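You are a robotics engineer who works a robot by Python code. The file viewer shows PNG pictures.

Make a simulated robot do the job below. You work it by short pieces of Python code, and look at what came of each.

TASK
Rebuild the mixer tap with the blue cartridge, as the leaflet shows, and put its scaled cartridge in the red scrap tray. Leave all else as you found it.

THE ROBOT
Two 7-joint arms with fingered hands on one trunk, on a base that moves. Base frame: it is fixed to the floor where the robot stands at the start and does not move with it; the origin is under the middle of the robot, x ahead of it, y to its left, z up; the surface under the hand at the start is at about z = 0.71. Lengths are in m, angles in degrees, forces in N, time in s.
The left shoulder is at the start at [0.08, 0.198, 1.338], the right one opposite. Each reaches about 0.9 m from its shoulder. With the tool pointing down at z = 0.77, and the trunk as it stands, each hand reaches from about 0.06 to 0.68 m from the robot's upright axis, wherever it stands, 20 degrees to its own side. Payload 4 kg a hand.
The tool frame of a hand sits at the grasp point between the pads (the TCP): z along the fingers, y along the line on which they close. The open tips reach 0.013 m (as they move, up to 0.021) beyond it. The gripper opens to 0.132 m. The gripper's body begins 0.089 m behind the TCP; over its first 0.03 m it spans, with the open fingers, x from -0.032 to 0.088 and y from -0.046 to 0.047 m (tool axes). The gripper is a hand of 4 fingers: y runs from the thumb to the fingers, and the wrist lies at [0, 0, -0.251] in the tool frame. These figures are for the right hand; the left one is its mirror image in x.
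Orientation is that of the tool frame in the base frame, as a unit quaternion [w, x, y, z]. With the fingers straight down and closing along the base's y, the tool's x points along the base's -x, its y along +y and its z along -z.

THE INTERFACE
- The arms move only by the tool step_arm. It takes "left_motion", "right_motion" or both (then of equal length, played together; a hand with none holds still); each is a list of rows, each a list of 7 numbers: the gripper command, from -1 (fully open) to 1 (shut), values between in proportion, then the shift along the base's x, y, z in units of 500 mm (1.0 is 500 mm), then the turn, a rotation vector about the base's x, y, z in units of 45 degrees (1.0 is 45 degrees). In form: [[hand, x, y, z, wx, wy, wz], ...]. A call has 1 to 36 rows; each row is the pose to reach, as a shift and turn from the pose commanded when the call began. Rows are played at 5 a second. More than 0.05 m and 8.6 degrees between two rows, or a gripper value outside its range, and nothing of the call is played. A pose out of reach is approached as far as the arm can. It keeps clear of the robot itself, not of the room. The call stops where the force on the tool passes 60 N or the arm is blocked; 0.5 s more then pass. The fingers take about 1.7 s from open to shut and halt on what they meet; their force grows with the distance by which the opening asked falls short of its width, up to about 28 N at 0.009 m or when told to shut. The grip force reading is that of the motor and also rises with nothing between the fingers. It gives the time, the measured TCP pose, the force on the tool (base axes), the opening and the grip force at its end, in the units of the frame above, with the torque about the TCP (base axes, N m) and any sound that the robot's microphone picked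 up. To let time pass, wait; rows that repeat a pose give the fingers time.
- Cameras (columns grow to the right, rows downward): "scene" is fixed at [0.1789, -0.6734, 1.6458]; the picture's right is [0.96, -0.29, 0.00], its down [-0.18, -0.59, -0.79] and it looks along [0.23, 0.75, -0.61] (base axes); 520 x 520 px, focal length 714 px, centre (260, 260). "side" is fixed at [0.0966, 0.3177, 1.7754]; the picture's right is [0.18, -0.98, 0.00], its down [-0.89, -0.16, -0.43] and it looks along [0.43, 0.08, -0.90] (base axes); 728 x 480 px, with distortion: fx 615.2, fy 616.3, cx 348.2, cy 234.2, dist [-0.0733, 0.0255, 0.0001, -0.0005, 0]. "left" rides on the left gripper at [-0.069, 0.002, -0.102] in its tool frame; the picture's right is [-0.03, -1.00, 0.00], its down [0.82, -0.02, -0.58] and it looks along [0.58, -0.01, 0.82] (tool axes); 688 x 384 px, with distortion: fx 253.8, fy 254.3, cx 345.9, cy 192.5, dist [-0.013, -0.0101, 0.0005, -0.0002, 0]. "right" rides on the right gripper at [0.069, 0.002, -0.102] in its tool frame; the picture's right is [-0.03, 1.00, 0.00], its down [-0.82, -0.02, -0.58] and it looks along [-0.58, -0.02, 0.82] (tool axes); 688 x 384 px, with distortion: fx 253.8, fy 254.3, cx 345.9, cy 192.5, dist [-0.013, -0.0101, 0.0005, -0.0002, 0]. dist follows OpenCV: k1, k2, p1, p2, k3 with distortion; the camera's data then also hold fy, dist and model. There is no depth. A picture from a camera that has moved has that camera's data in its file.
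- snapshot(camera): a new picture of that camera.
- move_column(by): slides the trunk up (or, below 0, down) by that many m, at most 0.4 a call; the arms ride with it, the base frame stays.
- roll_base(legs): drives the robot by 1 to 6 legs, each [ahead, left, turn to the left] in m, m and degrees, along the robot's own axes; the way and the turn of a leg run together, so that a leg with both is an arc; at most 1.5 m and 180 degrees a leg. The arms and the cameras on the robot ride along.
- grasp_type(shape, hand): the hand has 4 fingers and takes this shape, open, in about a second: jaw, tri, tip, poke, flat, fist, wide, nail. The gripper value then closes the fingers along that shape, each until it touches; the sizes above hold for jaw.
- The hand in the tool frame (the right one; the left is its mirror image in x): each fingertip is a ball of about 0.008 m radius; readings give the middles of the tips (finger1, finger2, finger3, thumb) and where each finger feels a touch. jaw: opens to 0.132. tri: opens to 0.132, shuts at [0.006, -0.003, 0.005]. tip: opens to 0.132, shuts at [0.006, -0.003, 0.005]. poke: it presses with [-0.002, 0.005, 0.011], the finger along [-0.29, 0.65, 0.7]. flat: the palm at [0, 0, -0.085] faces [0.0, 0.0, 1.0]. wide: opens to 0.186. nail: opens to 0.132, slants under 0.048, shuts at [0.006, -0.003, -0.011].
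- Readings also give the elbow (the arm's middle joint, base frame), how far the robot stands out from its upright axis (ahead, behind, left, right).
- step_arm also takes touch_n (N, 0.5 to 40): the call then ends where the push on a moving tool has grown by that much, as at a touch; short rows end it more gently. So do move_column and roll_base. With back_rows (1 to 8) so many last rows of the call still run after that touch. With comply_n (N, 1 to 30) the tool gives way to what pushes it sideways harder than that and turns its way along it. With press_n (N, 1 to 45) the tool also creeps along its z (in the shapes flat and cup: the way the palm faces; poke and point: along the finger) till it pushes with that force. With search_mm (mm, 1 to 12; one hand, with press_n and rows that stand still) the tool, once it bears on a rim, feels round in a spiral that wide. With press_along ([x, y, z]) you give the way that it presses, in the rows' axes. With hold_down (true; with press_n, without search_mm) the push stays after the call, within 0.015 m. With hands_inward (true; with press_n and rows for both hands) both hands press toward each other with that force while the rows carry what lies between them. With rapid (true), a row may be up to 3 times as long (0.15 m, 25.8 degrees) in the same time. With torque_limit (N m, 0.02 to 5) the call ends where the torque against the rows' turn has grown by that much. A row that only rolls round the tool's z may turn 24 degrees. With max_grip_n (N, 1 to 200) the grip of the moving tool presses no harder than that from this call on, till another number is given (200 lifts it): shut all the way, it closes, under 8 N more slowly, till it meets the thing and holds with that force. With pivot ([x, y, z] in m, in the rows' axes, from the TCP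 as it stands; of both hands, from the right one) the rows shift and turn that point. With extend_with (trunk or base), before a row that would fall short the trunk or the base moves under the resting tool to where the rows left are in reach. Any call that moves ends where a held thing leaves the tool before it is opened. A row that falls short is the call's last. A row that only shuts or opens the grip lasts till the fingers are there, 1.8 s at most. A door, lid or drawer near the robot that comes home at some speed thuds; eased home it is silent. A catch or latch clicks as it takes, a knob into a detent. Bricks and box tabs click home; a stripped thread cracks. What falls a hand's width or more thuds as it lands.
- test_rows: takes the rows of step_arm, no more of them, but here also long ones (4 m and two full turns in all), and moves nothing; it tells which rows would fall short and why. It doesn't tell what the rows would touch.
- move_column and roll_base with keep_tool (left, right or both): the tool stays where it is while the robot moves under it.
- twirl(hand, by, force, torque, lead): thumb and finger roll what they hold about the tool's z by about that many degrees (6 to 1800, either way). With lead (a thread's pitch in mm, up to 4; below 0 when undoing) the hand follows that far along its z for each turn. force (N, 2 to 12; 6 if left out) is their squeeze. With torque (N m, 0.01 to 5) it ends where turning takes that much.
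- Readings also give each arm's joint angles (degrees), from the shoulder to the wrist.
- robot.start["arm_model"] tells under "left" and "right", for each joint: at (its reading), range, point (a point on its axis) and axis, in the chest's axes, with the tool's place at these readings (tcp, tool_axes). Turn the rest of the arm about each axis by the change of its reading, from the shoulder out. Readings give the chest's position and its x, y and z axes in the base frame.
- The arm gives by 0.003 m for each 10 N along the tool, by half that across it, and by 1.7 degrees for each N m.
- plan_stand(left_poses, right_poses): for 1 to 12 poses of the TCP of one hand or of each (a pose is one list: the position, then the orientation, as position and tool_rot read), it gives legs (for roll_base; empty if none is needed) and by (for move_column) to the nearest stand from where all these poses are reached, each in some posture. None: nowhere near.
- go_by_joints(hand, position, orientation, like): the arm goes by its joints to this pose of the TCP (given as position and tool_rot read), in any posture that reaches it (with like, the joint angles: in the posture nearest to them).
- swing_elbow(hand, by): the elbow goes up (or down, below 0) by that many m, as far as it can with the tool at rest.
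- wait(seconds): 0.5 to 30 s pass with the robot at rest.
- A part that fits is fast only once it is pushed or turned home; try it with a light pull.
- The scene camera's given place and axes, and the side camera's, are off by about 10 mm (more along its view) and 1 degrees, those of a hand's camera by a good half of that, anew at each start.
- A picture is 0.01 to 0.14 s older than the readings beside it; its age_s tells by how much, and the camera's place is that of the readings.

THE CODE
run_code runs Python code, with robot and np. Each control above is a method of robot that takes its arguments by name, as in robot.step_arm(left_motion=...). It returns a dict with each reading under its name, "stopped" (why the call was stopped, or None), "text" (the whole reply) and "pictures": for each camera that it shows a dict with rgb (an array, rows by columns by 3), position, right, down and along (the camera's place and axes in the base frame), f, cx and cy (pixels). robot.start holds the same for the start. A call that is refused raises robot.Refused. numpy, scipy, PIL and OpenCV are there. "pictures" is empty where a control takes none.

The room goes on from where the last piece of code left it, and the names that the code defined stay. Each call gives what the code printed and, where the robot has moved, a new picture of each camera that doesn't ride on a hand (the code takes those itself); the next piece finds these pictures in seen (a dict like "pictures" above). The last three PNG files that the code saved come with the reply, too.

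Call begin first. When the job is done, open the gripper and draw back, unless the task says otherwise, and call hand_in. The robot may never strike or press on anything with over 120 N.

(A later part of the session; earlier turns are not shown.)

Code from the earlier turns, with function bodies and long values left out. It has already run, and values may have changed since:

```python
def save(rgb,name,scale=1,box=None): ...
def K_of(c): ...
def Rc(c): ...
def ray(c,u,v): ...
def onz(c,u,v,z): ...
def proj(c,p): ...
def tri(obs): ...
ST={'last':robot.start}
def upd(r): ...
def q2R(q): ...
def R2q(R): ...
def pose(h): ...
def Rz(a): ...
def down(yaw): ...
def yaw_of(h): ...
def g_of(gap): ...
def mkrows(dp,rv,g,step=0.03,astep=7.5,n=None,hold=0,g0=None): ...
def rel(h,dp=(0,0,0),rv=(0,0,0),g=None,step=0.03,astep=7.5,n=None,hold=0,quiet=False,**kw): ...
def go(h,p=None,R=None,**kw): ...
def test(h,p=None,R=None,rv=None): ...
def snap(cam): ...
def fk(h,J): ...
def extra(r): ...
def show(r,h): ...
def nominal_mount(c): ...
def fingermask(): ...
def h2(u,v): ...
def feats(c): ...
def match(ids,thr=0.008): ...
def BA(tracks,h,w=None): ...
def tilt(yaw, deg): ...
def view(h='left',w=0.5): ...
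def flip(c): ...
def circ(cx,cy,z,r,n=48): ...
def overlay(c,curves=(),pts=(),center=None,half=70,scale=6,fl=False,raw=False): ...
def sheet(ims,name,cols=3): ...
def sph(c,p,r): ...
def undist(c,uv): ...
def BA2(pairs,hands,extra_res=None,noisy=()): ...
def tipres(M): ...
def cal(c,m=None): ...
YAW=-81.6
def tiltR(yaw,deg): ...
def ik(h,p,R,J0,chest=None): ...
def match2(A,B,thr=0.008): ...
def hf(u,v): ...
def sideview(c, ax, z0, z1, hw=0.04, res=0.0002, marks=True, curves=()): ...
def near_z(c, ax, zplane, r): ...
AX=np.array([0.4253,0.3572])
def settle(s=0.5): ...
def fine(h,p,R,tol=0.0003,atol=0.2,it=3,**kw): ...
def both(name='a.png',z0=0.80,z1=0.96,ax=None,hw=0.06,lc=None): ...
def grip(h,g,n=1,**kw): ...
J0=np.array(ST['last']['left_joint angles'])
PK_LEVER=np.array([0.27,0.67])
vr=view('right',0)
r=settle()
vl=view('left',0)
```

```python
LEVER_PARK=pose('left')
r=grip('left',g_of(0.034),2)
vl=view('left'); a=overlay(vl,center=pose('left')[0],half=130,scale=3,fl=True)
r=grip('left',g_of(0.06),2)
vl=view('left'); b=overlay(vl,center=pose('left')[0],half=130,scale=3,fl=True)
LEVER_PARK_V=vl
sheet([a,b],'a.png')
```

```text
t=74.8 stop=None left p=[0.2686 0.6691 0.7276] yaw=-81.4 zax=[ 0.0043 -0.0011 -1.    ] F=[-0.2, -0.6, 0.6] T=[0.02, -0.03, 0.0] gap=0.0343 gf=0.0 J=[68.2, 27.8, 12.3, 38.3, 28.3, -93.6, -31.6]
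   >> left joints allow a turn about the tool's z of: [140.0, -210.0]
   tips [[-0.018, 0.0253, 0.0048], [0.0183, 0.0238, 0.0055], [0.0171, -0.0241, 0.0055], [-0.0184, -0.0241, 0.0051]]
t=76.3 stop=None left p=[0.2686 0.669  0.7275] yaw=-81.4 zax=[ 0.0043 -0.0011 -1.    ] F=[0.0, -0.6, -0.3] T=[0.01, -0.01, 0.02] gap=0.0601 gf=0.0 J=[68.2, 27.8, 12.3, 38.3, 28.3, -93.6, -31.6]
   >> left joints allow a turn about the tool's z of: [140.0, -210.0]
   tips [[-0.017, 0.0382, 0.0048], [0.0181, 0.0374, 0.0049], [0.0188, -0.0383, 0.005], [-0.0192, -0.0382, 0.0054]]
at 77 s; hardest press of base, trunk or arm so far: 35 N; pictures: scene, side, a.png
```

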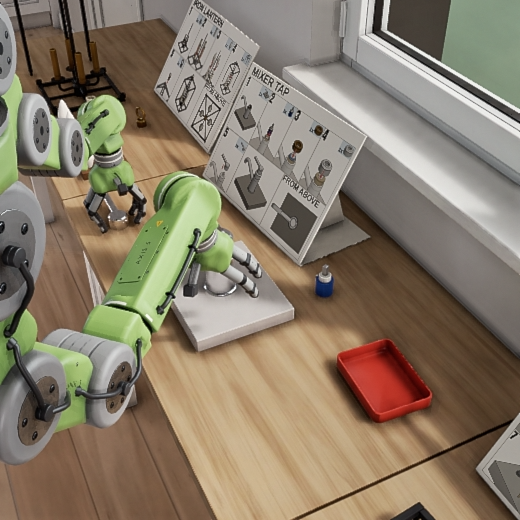

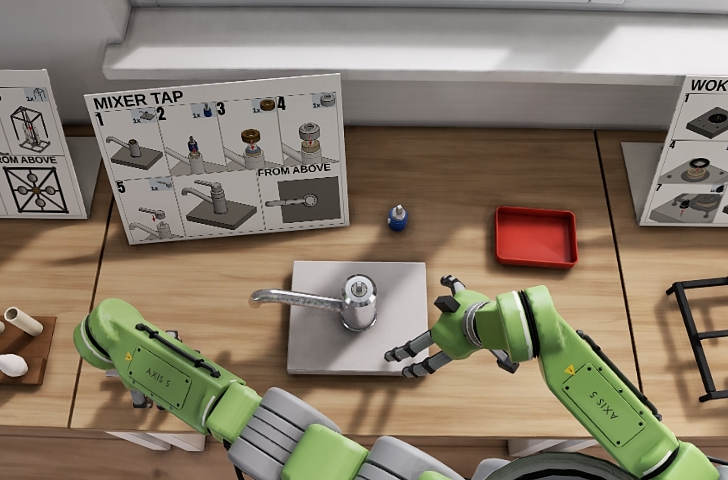

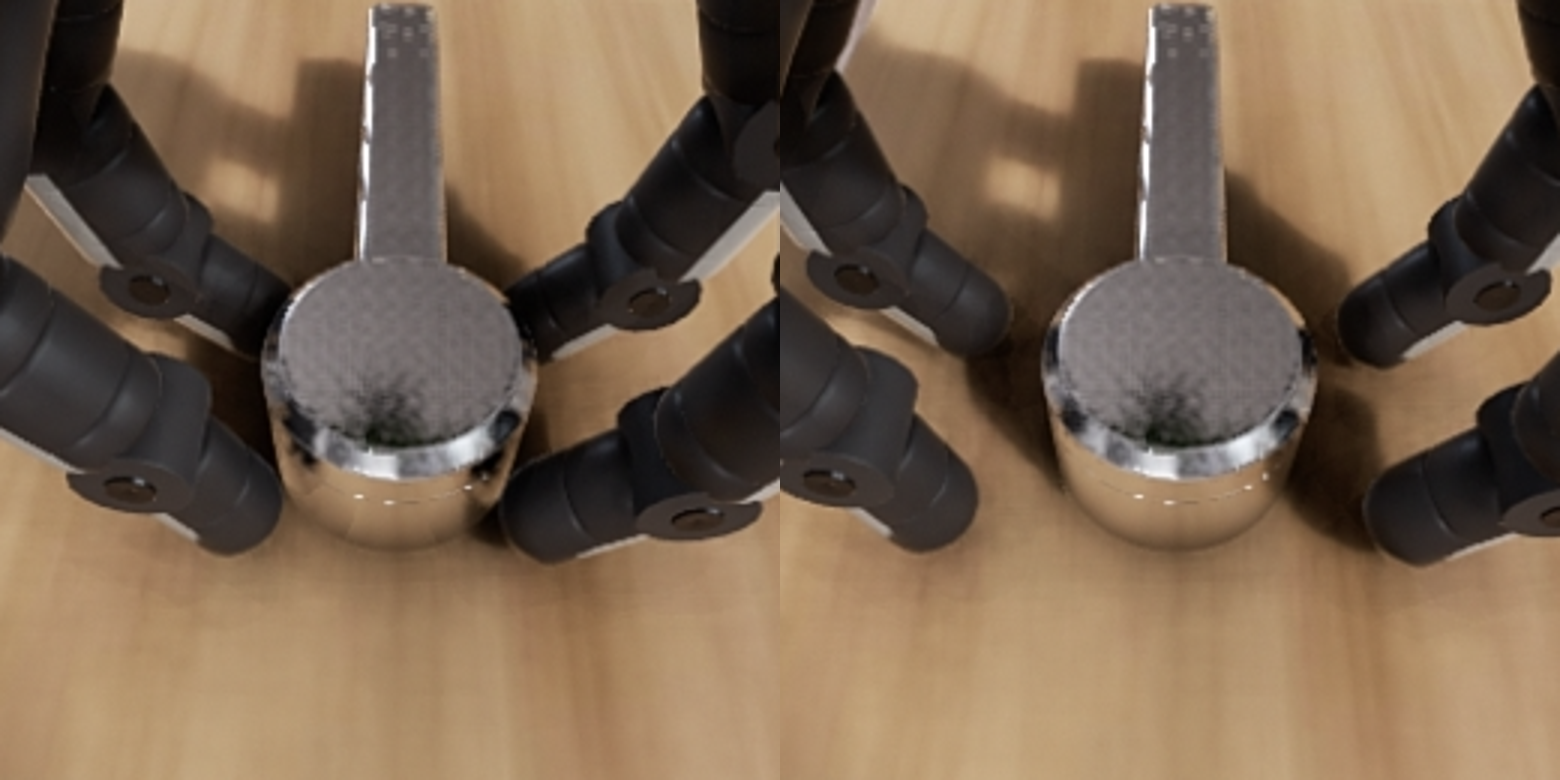

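```python
def path(h,pts,step=0.02,**kw):
    for p,R in pts:
        r=go(h,p,R,step=step,**kw)
        if r['stopped'] or 'leant' in r['text']: raise RuntimeError(r['stopped'])
    return r
path('left',[([*PK_LEVER,0.80],None),([0.29,0.65,0.92],None),([0.38,0.51,0.92],down(YAW))])
path('left',[([*AX,0.92],down(YAW))],g=g_of(0.075))
vl=view('left'); save(flip(vl),'b.png',5,(250,170,450,384))
r=go('left',[*AX,0.857],down(YAW),step=0.006,touch_n=5)
fine('left',[*AX,0.857],down(YAW))
vr,vl=both()
```

```text
t=78.1 stop=None left p=[0.2705 0.6681 0.8003] yaw=-81.4 zax=[ 0.0028  0.0002 -1.    ] F=[0.2, 0.0, -0.2] T=[-0.03, -0.01, -0.02] gap=0.0601 gf=0.1 J=[68.1, 19.0, 26.2, 46.7, 36.7, -111.8, -23.0]
   >> left joints allow a turn about the tool's z of: [150.0, -200.0]
t=79.9 stop=None left p=[0.2924 0.6521 0.9198] yaw=-81.4 zax=[ 0.0028  0.0002 -1.    ] F=[-0.3, -0.4, -0.6] T=[0.0, -0.01, -0.01] gap=0.0601 gf=0.1 J=[65.2, 11.2, 48.8, 47.9, 52.4, -137.6, -4.3]
   >> left joints allow a turn about the tool's z of: [180.0, -190.0]
t=82.2 stop=None left p=[0.3772 0.5092 0.9197] yaw=-81.4 zax=[ 0.0013  0.0015 -1.    ] F=[-0.4, -0.4, -0.3] T=[0.0, 0.01, -0.01] gap=0.0601 gf=0.1 J=[46.4, -10.0, 66.2, 54.6, 56.5, -143.3, 18.7]
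   >> left joints allow a turn about the tool's z of: [200.0, -170.0]
t=84.2 stop=None left p=[0.4254 0.3583 0.9202] yaw=-81.9 zax=[-0.0002  0.0028 -1.    ] F=[0.1, 0.1, -0.2] T=[-0.02, 0.01, 0.0] gap=0.0733 gf=0.0 J=[24.8, -25.3, 76.2, 60.2, 56.9, -143.9, 40.3]
   >> left joints allow a turn about the tool's z of: [230.0, -140.0]
t=87.6 stop=None left p=[0.4261 0.3566 0.8559] yaw=-81.4 zax=[-0.0013 -0.0015 -1.    ] F=[0.8, -0.5, 0.0] T=[0.0, 0.0, 0.02] gap=0.0733 gf=0.0 J=[24.8, -22.5, 64.2, 62.4, 47.9, -131.2, 31.7]
   >> left joints allow a turn about the tool's z of: [220.0, -150.0]
t=91.2 stop=None left p=[0.4265 0.3581 0.857 ] yaw=-81.4 zax=[ 0.0013  0.0015 -1.    ] F=[-0.3, 0.1, -0.4] T=[0.01, 0.01, 0.02] gap=0.0733 gf=0.2 J=[24.5, -22.3, 63.9, 62.5, 47.2, -130.8, 31.5]
at 92 s; hardest press of base, trunk or arm so far: 35 N; pictures: scene, side, b.png, a.png
```

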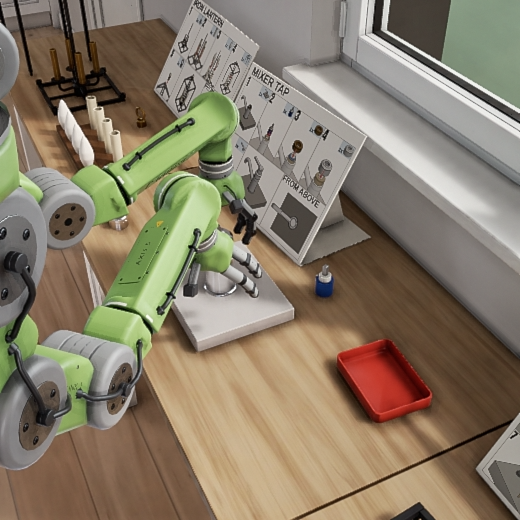

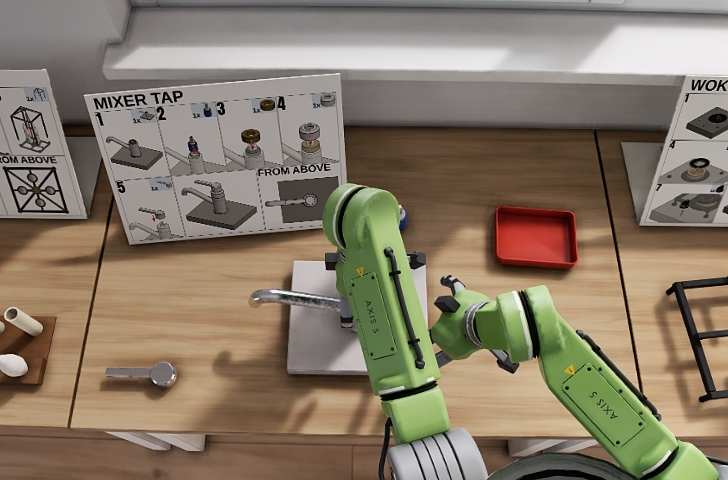

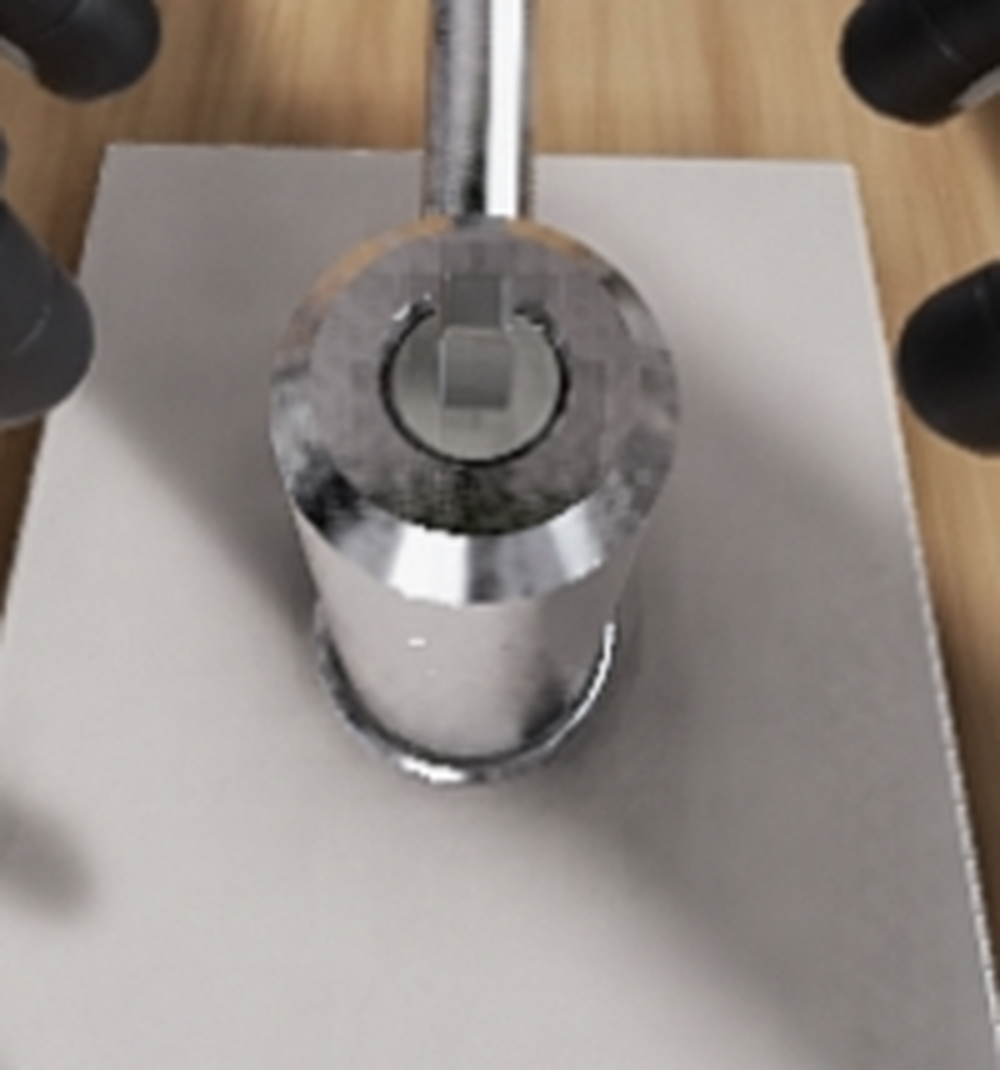

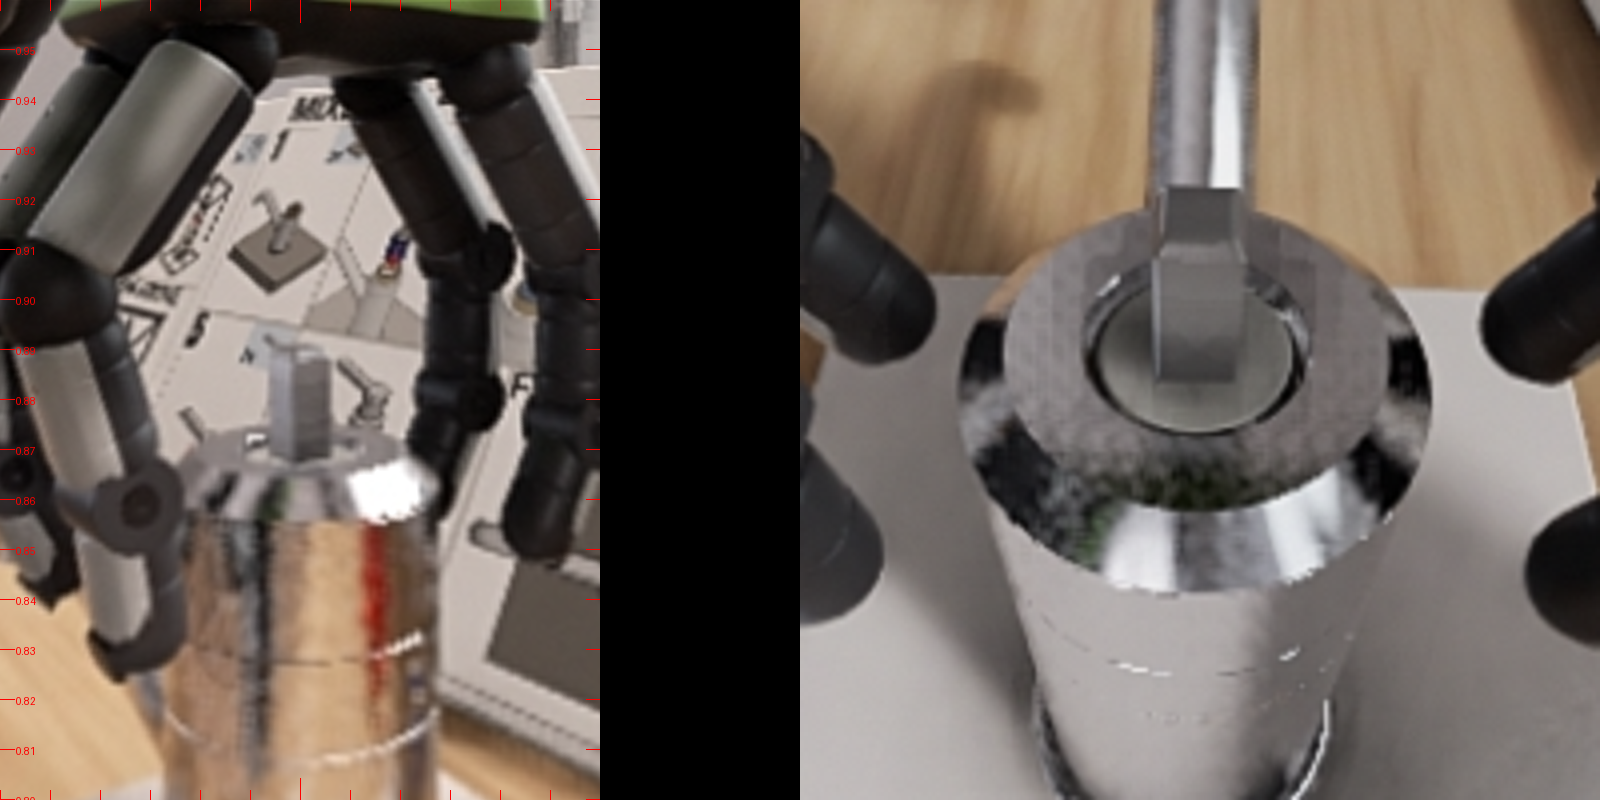

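```python
r=rel('left',[-0.0008,-0.0006,0],hold=1)
r=grip('left',g_of(0.056))
r=grip('left',1.0,3,max_grip_n=10)
r=settle(); show(r,'left'); print(r['left_mean force'])
CAP_POSE=pose('left'); CAP_V0=both()
for k in range(4):
    r=rel('left',[0,0,0.0015],n=2,hold=2,touch_n=12)
    if r['stopped'] or r['left_contact_force'][2]<-11: break
vr,vl=both()
```

```text
t=92.2 stop=None left p=[0.4271 0.3566 0.8555] yaw=-81.4 zax=[ 0.0013  0.0015 -1.    ] F=[0.4, 0.2, 0.0] T=[0.02, -0.01, -0.02] gap=0.0733 gf=0.1 J=[24.5, -22.5, 64.0, 62.7, 47.3, -130.8, 31.6]
   >> left joints allow a turn about the tool's z of: [220.0, -150.0]
t=93.5 stop=None left p=[0.4271 0.3566 0.8554] yaw=-81.4 zax=[ 0.0013  0.0015 -1.    ] F=[-0.3, 1.2, -0.8] T=[0.01, 0.03, -0.02] gap=0.0562 gf=0.0 J=[24.5, -22.5, 64.0, 62.6, 47.3, -130.8, 31.6]
   >> left joints allow a turn about the tool's z of: [220.0, -150.0]
   tips [[-0.0178, 0.0353, 0.0046], [0.0179, 0.0346, 0.005], [0.0172, -0.0361, 0.0051], [-0.019, -0.036, 0.0047]]
t=95.8 stop=None left p=[0.4268 0.3566 0.8552] yaw=-81.4 zax=[ 0.  0. -1.] F=[-0.8, 0.6, 0.3] T=[-0.01, 0.01, 0.01] gap=0.0382 gf=9.9 J=[24.5, -22.5, 64.0, 62.5, 47.3, -130.9, 31.6]
   >> left_touch: [[-0.0148, 0.0209, 0.0045], [0.0151, 0.0224, 0.0048], [0.0154, -0.0242, 0.0041], [-0.0164, -0.022, 0.0049]]
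   >> left joints allow a turn about the tool's z of: [220.0, -150.0]
   tips [[-0.0179, 0.0264, 0.0046], [0.0184, 0.0253, 0.0055], [0.0183, -0.0284, 0.0054], [-0.0191, -0.0276, 0.0048]]
t=96.3 stop=None left p=[0.4268 0.3566 0.8553] yaw=-81.4 zax=[ 0.  0. -1.] F=[-1.4, 0.2, 0.4] T=[0.01, 0.05, -0.02] gap=0.0382 gf=9.8 J=[24.5, -22.5, 64.0, 62.5, 47.3, -130.9, 31.6]
   >> left_touch: [[-0.0151, 0.0202, 0.0054], [0.0147, 0.0218, 0.0046], [0.0147, -0.0231, 0.0052], [-0.0167, -0.0222, 0.0058]]
[-1.67, 0.18, 0.26]
t=97.8 stop=None left p=[0.4269 0.3566 0.8555] yaw=-81.4 zax=[ 0.  0. -1.] F=[-2.4, 1.2, -2.5] T=[-0.04, 0.08, -0.01] gap=0.0382 gf=10.4 J=[24.5, -22.6, 64.1, 62.5, 47.4, -131.0, 31.7]
   >> left_touch: [[-0.0155, 0.021, 0.0055], [0.0151, 0.0216, 0.0041], [0.0155, -0.0227, 0.0048], [-0.0163, -0.0224, 0.0052]]
   >> left joints allow a turn about the tool's z of: [220.0, -150.0]
t=98.8 stop=None left p=[0.4264 0.3562 0.8608] yaw=-81.4 zax=[ 0.0013  0.0015 -1.    ] F=[-2.8, 0.3, -0.4] T=[-0.01, 0.02, 0.03] gap=0.0382 gf=10.1 J=[24.4, -22.6, 64.8, 62.4, 47.8, -131.6, 32.2]
   >> left_touch: [[-0.0147, 0.0206, 0.0054], [0.0148, 0.0219, 0.0052], [0.0162, -0.0235, 0.0045], [-0.016, -0.0219, 0.0051]]
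   >> left joints allow a turn about the tool's z of: [220.0, -150.0]
   >> heard: pop
t=99.8 stop=None left p=[0.427  0.3578 0.8622] yaw=-81.4 zax=[ 0.  0. -1.] F=[-4.5, 0.0, -1.1] T=[0.01, 0.02, -0.01] gap=0.0382 gf=9.9 J=[24.4, -22.6, 65.0, 62.3, 48.0, -131.8, 32.3]
   >> left_touch: [[-0.0142, 0.0208, 0.005], [0.0151, 0.0204, 0.0053], [0.0151, -0.0244, 0.0043], [-0.0153, -0.0225, 0.0051]]
   >> left joints allow a turn about the tool's z of: [220.0, -150.0]
t=100.8 stop=None left p=[0.4265 0.3576 0.8624] yaw=-81.4 zax=[ 0.0013  0.0015 -1.    ] F=[-2.4, 0.0, -1.5] T=[-0.02, 0.0, 0.0] gap=0.0398 gf=9.8 J=[24.4, -22.7, 65.1, 62.3, 48.1, -132.0, 32.4]
   >> left_touch: [[-0.015, 0.0197, 0.0047], [0.0151, 0.0212, 0.0048], [0.0153, -0.0237, 0.0047], [-0.0166, -0.0231, 0.0052]]
   >> left joints allow a turn about the tool's z of: [230.0, -150.0]
at 101 s; hardest press of base, trunk or arm so far: 35 N; pictures: scene, side, a.png
```

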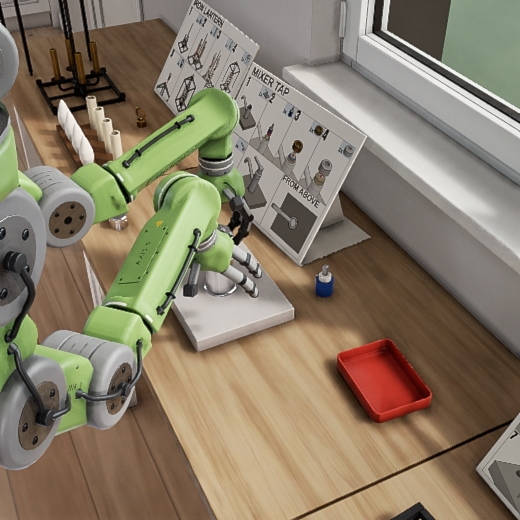

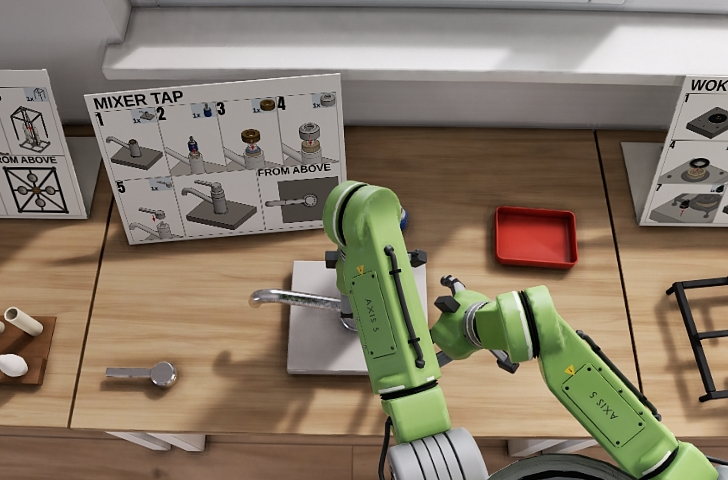

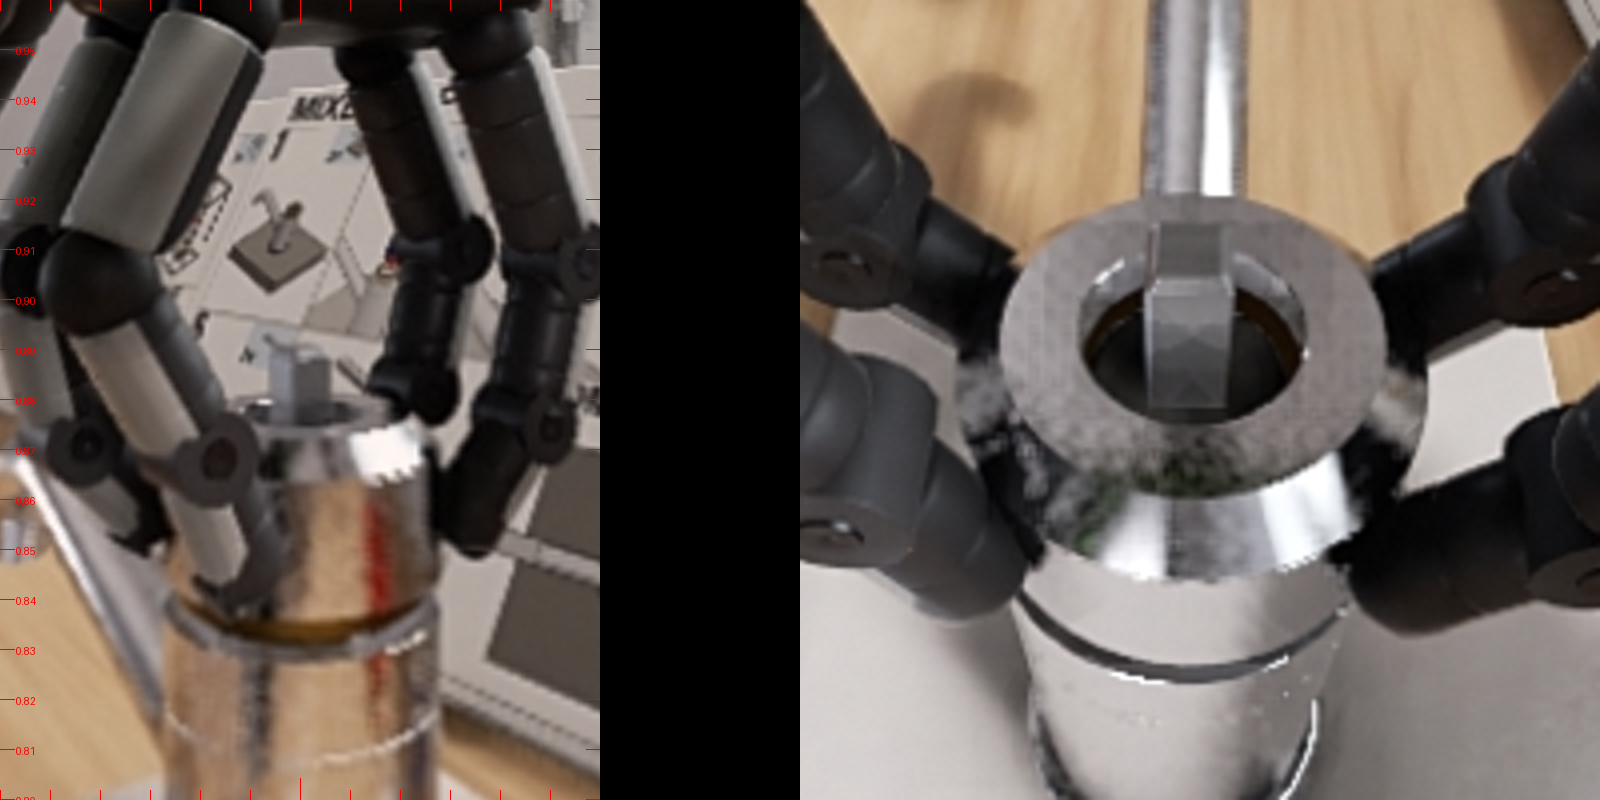

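```python
r=rel('left',[-0.001,0,0.002],n=2,hold=1)
r=rel('left',[0,0,0.058],step=0.004,touch_n=8)
vr,vl=both(); print(ST['last']['left_mean force'])
CAP_UP=(pose('left'),vr,vl)
```

```text
t=102.6 stop=None left p=[0.4259 0.3575 0.8656] yaw=-81.4 zax=[ 0.0013  0.0015 -1.    ] F=[1.3, -0.1, 0.2] T=[-0.02, 0.0, 0.0] gap=0.0402 gf=9.9 J=[24.6, -23.3, 65.8, 62.6, 48.5, -132.6, 32.6]
   >> left_touch: [[-0.0149, 0.0211, 0.0052], [0.015, 0.0223, 0.0037], [0.0155, -0.023, 0.0036], [-0.0154, -0.0219, 0.0043]]
   >> left joints allow a turn about the tool's z of: [230.0, -150.0]
t=106.0 stop=None left p=[0.4245 0.3561 0.9227] yaw=-81.4 zax=[ 0.0011  0.0043 -1.    ] F=[-0.4, 0.6, -0.1] T=[-0.02, -0.04, -0.02] gap=0.04 gf=9.4 J=[24.5, -26.5, 78.3, 58.9, 56.0, -143.1, 40.3]
   >> left_touch: [[-0.0148, 0.0206, 0.0048], [0.0155, 0.0218, 0.004], [0.0157, -0.0231, 0.0034], [-0.0153, -0.0214, 0.0039]]
   >> left joints allow a turn about the tool's z of: [230.0, -140.0]
[-0.13, -0.05, -0.24]
at 107 s; hardest press of base, trunk or arm so far: 35 N; pictures: scene, side, a.png
```

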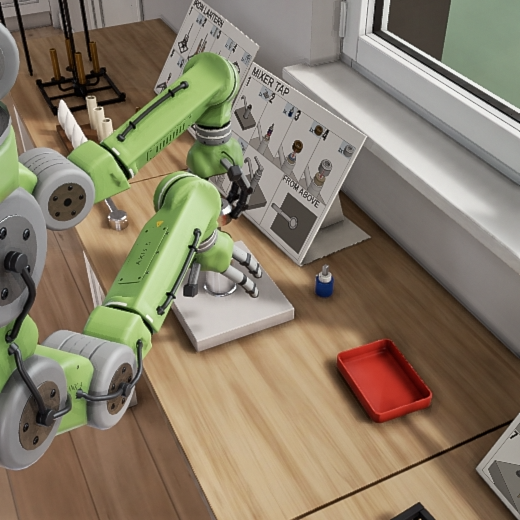

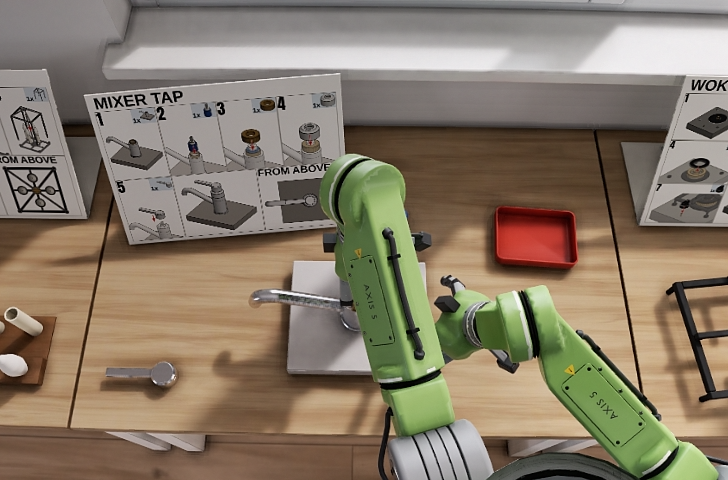

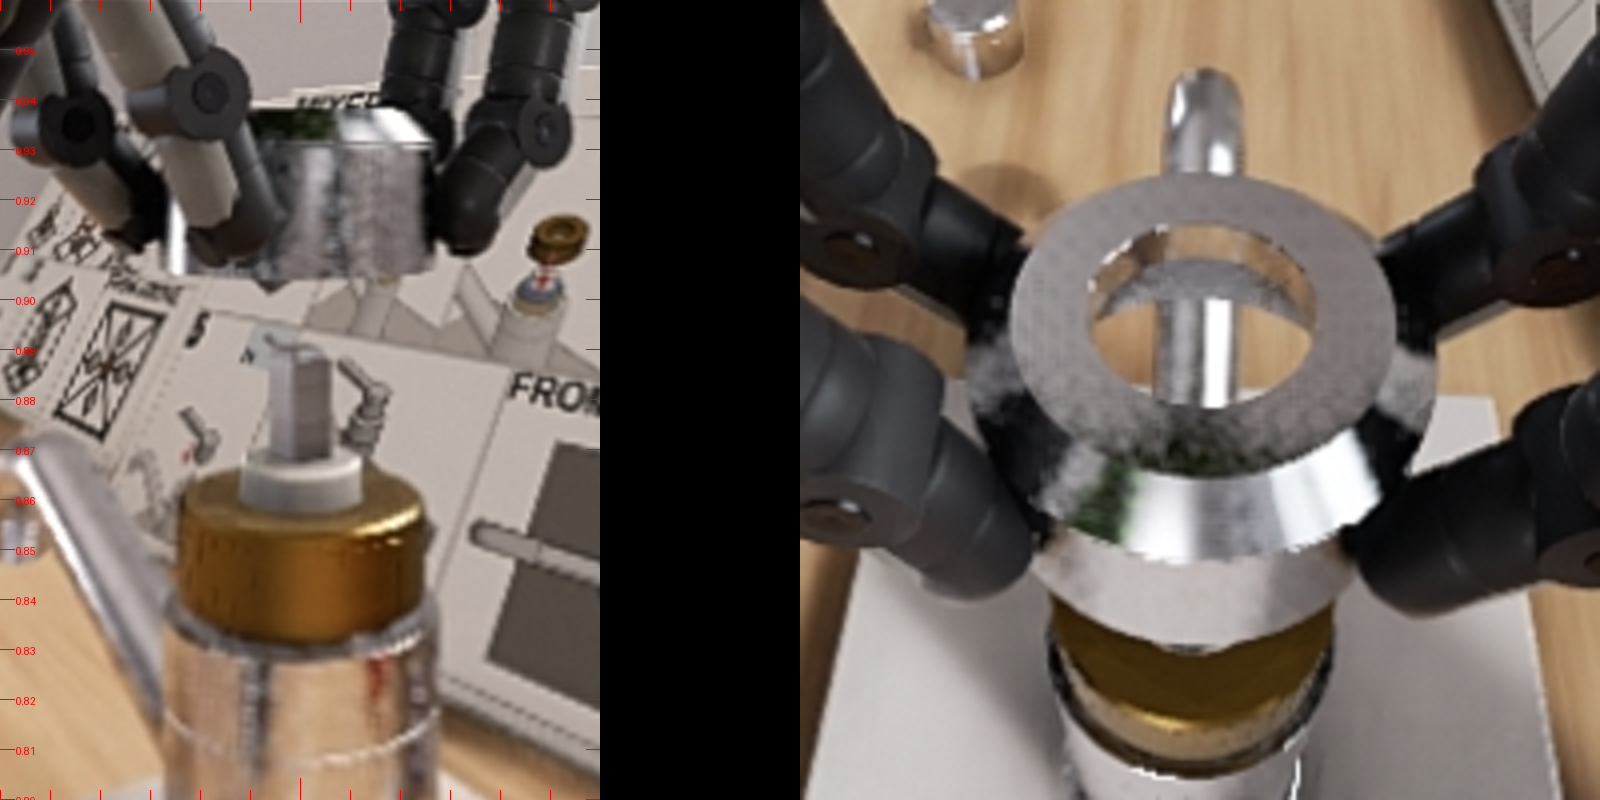

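```python
PK_CAP=np.array([0.36,0.645])
path('left',[([0.39,0.51,0.925],down(-115)),([*PK_CAP,0.925],down(-150))])
test('left',[*PK_CAP,0.72],down(-150))
vl=view('left'); save(flip(vl),'a.png',2)
```

```text
t=109.3 stop=None left p=[0.3925 0.5091 0.9256] yaw=-115.1 zax=[ 0.0012  0.0055 -1.    ] F=[0.2, 0.6, -0.3] T=[0.0, -0.02, -0.04] gap=0.04 gf=9.7 J=[44.8, -5.7, 61.6, 57.1, 59.7, -147.6, -10.0]
   >> left_touch: [[-0.0145, 0.0211, 0.0047], [0.0147, 0.022, 0.0037], [0.0154, -0.0218, 0.0039], [-0.0156, -0.0217, 0.0047]]
   >> left joints allow a turn about the tool's z of: [170.0, -200.0]
t=111.3 stop=None left p=[0.3576 0.6461 0.9227] yaw=-150.1 zax=[-0.0019 -0.0005 -1.    ] F=[-0.3, -0.3, 0.1] T=[-0.01, 0.03, -0.05] gap=0.04 gf=9.9 J=[58.2, 22.7, 35.1, 52.1, 55.5, -142.0, -62.7]
   >> left_touch: [[-0.0153, 0.0209, 0.0049], [0.016, 0.0218, 0.0049], [0.015, -0.0226, 0.0037], [-0.0164, -0.0223, 0.0033]]
   >> left joints allow a turn about the tool's z of: [110.0, -250.0]
every row is in reach
left fingertips at the last pose, as now bent (base frame): [[0.358, 0.615, 0.717], [0.39, 0.632, 0.717], [0.363, 0.679, 0.718], [0.332, 0.66, 0.718]]
at 112 s; hardest press of base, trunk or arm so far: 35 N; pictures: scene, side, a.png
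```

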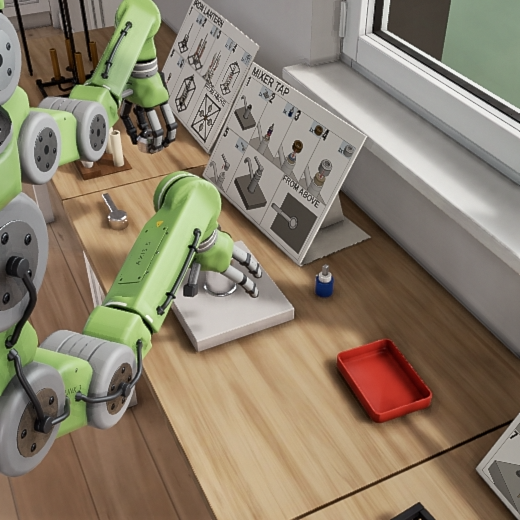

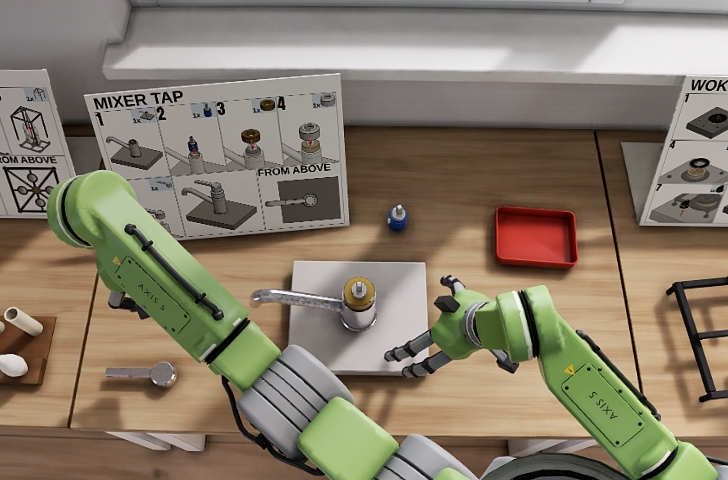

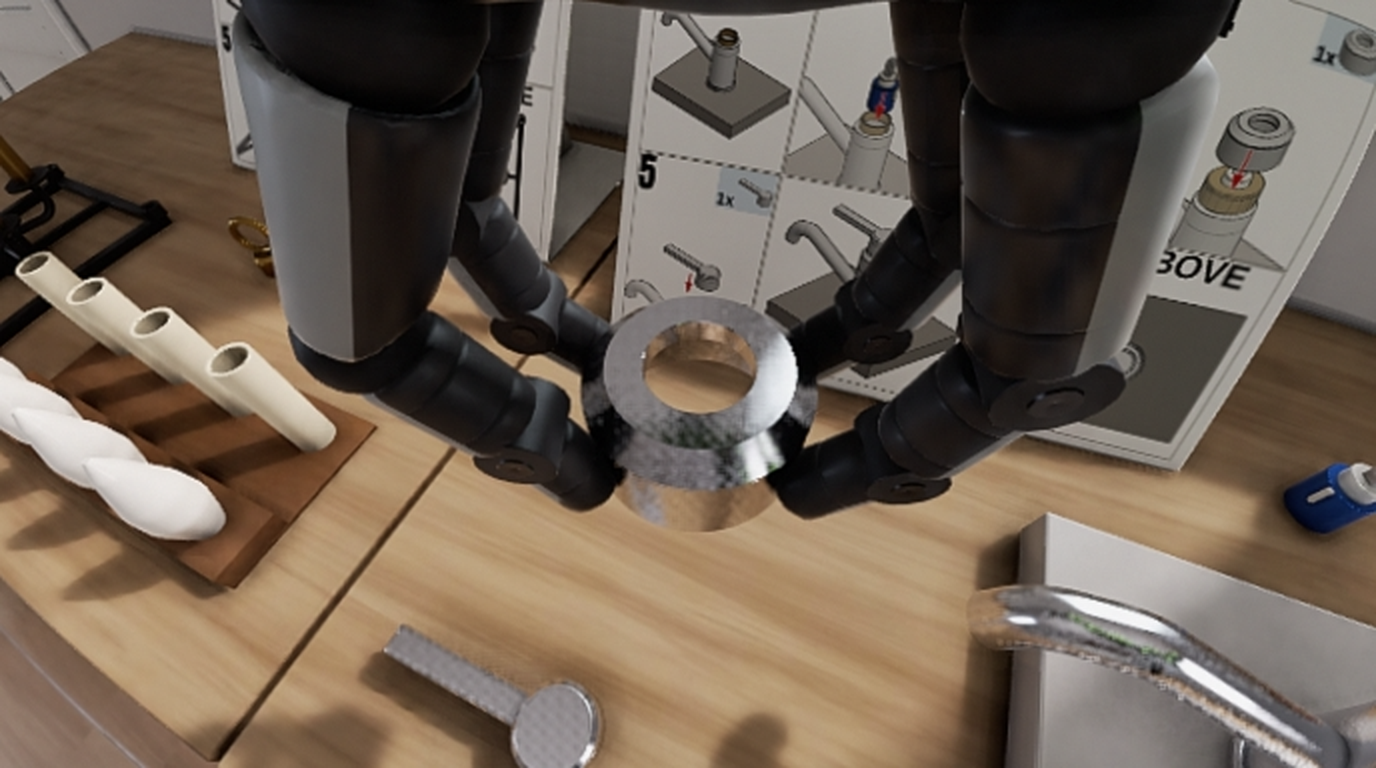

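```python
path('left',[([*PK_CAP,0.738],down(-150))],step=0.012,touch_n=6)
r=settle()
r=rel('left',[0,0,-0.018],step=0.001,touch_n=2.5)
r=settle(); print(r['left_mean force']); CAP_PARK=pose('left'); print(CAP_PARK[0])
if r['left_position'][2]<0.733:
    r=grip('left',g_of(0.05),2); r=grip('left',g_of(0.07),2)
vl=view('left'); CAP_PARK_V=vl; save(flip(vl),'a.png',2)
```

```text
t=120.3 stop=None left p=[0.3615 0.6468 0.741 ] yaw=-150.0 zax=[ 0.  0. -1.] F=[0.2, 0.4, -0.4] T=[-0.01, -0.02, -0.03] gap=0.0389 gf=9.8 J=[57.9, 34.3, 6.4, 40.1, 29.3, -96.7, -88.5]
   >> left_touch: [[-0.0155, 0.0214, 0.0047], [0.0149, 0.022, 0.0051], [0.0152, -0.0233, 0.0043], [-0.0159, -0.0223, 0.0045]]
   >> left joints allow a turn about the tool's z of: [80.0, -260.0]
t=124.7 stop=stopped in row 17 (left hand): the force on the tool changed by as much as was asked; the commanded pose now lies on the row's line, as far along as the tool got left p=[0.3616 0.6458 0.7265] yaw=-150.0 zax=[-0.0024  0.0014 -1.    ] F=[-0.5, 0.2, 2.3] T=[0.02, 0.01, 0.01] gap=0.0387 gf=9.8 J=[57.8, 36.5, 3.8, 37.2, 27.5, -92.4, -90.2]
   >> left_touch: [[-0.0136, 0.0207, 0.0048], [0.016, 0.0222, 0.0051], [0.0156, -0.0234, 0.0044], [-0.0166, -0.0214, 0.0048]]
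   >> left joints allow a turn about the tool's z of: [80.0, -260.0]
[-0.44, 0.82, 1.06]
[0.3617 0.6456 0.7264]
t=126.6 stop=None left p=[0.3614 0.646  0.726 ] yaw=-150.0 zax=[-0.0019 -0.0005 -1.    ] F=[0.1, 0.9, 0.3] T=[-0.02, 0.01, 0.02] gap=0.0498 gf=0.1 J=[57.9, 36.7, 3.7, 37.0, 27.5, -92.3, -90.4]
   >> left joints allow a turn about the tool's z of: [80.0, -260.0]
   tips [[-0.0179, 0.0316, 0.0051], [0.0184, 0.0316, 0.0057], [0.0183, -0.0331, 0.0052], [-0.0187, -0.0321, 0.0053]]
t=127.6 stop=None left p=[0.3615 0.6461 0.726 ] yaw=-150.0 zax=[-0.0019 -0.0005 -1.    ] F=[0.5, 0.2, -0.1] T=[0.0, 0.04, 0.01] gap=0.0694 gf=0.0 J=[57.9, 36.7, 3.7, 37.0, 27.5, -92.3, -90.3]
   >> left joints allow a turn about the tool's z of: [80.0, -260.0]
   tips [[-0.018, 0.0434, 0.0054], [0.0175, 0.0424, 0.0045], [0.0174, -0.0437, 0.0046], [-0.0193, -0.0427, 0.0046]]
at 128 s; hardest press of base, trunk or arm so far: 35 N; pictures: scene, side, a.png
```

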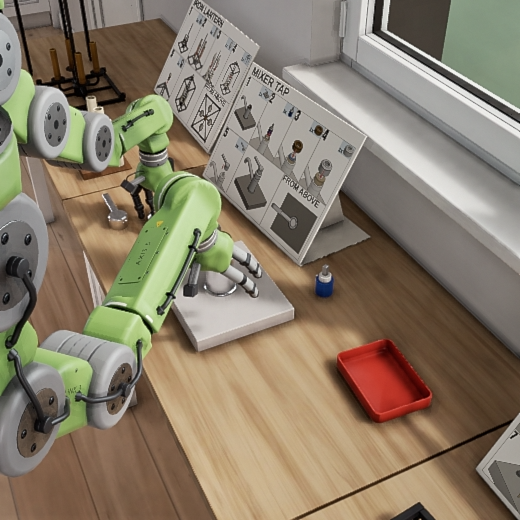

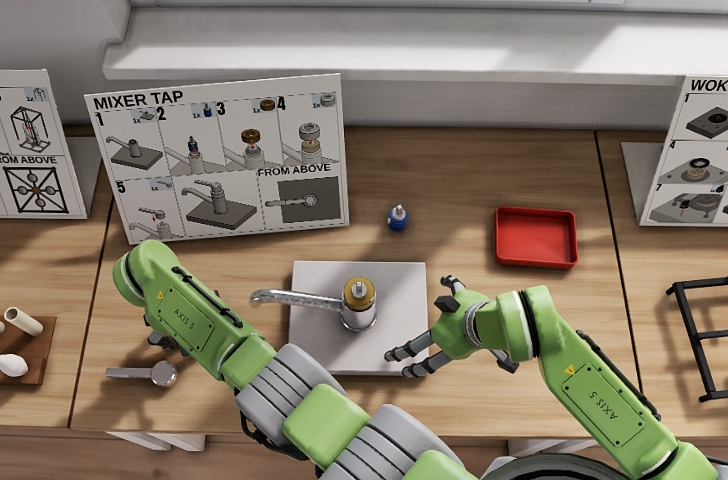

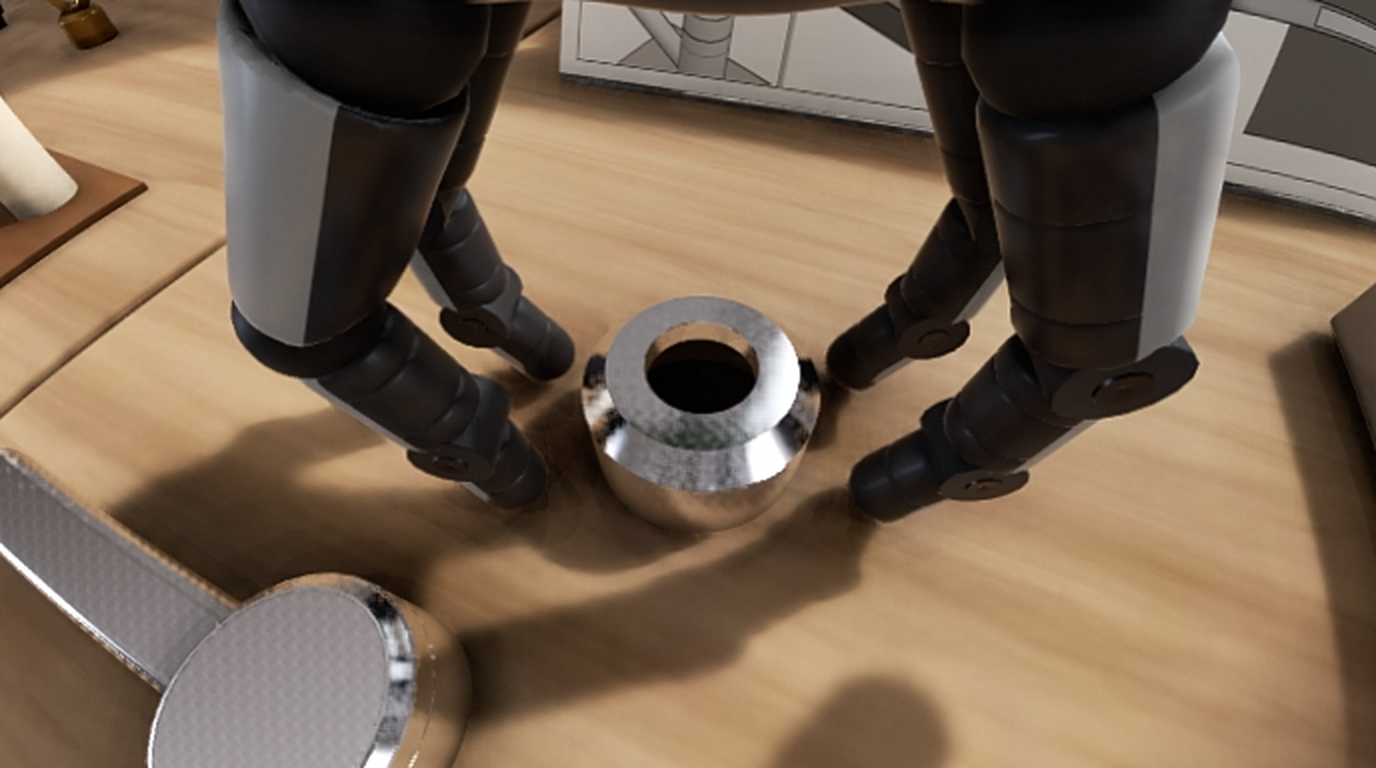

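```python
path('left',[([*PK_CAP,0.92],down(-150)),([0.39,0.51,0.92],down(-115)),([*AX,0.92],down(YAW))])
vl=view('left'); save(flip(vl),'b.png',5,(250,170,450,384)); NUT_TOP_V=vl
r=go('left',[*AX,0.8575],down(YAW),step=0.006,touch_n=5)
fine('left',[*AX,0.8575],down(YAW),tol=0.0008,it=1)
vr,vl=both(); NUT_V0=(vr,vl)
```

```text
t=130.7 stop=None left p=[0.3608 0.6451 0.9204] yaw=-150.0 zax=[ 0.  0. -1.] F=[0.9, -0.2, 0.6] T=[0.03, 0.04, 0.01] gap=0.0695 gf=0.0 J=[57.9, 21.5, 37.8, 49.7, 53.6, -139.6, -64.1]
   >> left joints allow a turn about the tool's z of: [110.0, -250.0]
t=132.5 stop=None left p=[0.3892 0.5087 0.9196] yaw=-115.5 zax=[-0.0026  0.0078 -1.    ] F=[0.0, 0.8, 0.4] T=[-0.03, 0.02, -0.02] gap=0.0695 gf=0.0 J=[45.0, -7.3, 64.3, 55.1, 58.2, -146.0, -11.9]
   >> left joints allow a turn about the tool's z of: [170.0, -200.0]
t=134.6 stop=None left p=[0.4264 0.3572 0.9203] yaw=-81.1 zax=[ 0.0015 -0.0013 -1.    ] F=[0.2, 0.4, 0.8] T=[-0.01, 0.0, 0.01] gap=0.0695 gf=0.0 J=[24.8, -28.5, 83.8, 54.5, 55.2, -141.4, 39.1]
   >> left joints allow a turn about the tool's z of: [230.0, -140.0]
t=138.0 stop=None left p=[0.4239 0.3571 0.8566] yaw=-81.7 zax=[ 0.0002 -0.0028 -1.    ] F=[-0.1, -0.8, -0.4] T=[0.02, -0.03, 0.01] gap=0.0695 gf=0.0 J=[25.1, -26.0, 72.0, 57.1, 46.9, -129.6, 30.0]
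   >> left joints allow a turn about the tool's z of: [220.0, -150.0]
t=139.5 stop=None left p=[0.426  0.358  0.8592] yaw=-81.6 zax=[ 0.0013  0.0015 -1.    ] F=[-0.4, 0.5, 0.7] T=[-0.02, 0.0, -0.02] gap=0.0695 gf=0.0 J=[24.7, -25.9, 72.0, 57.3, 46.5, -129.4, 30.2]
at 140 s; hardest press of base, trunk or arm so far: 35 N; pictures: scene, side, b.png, a.png
```

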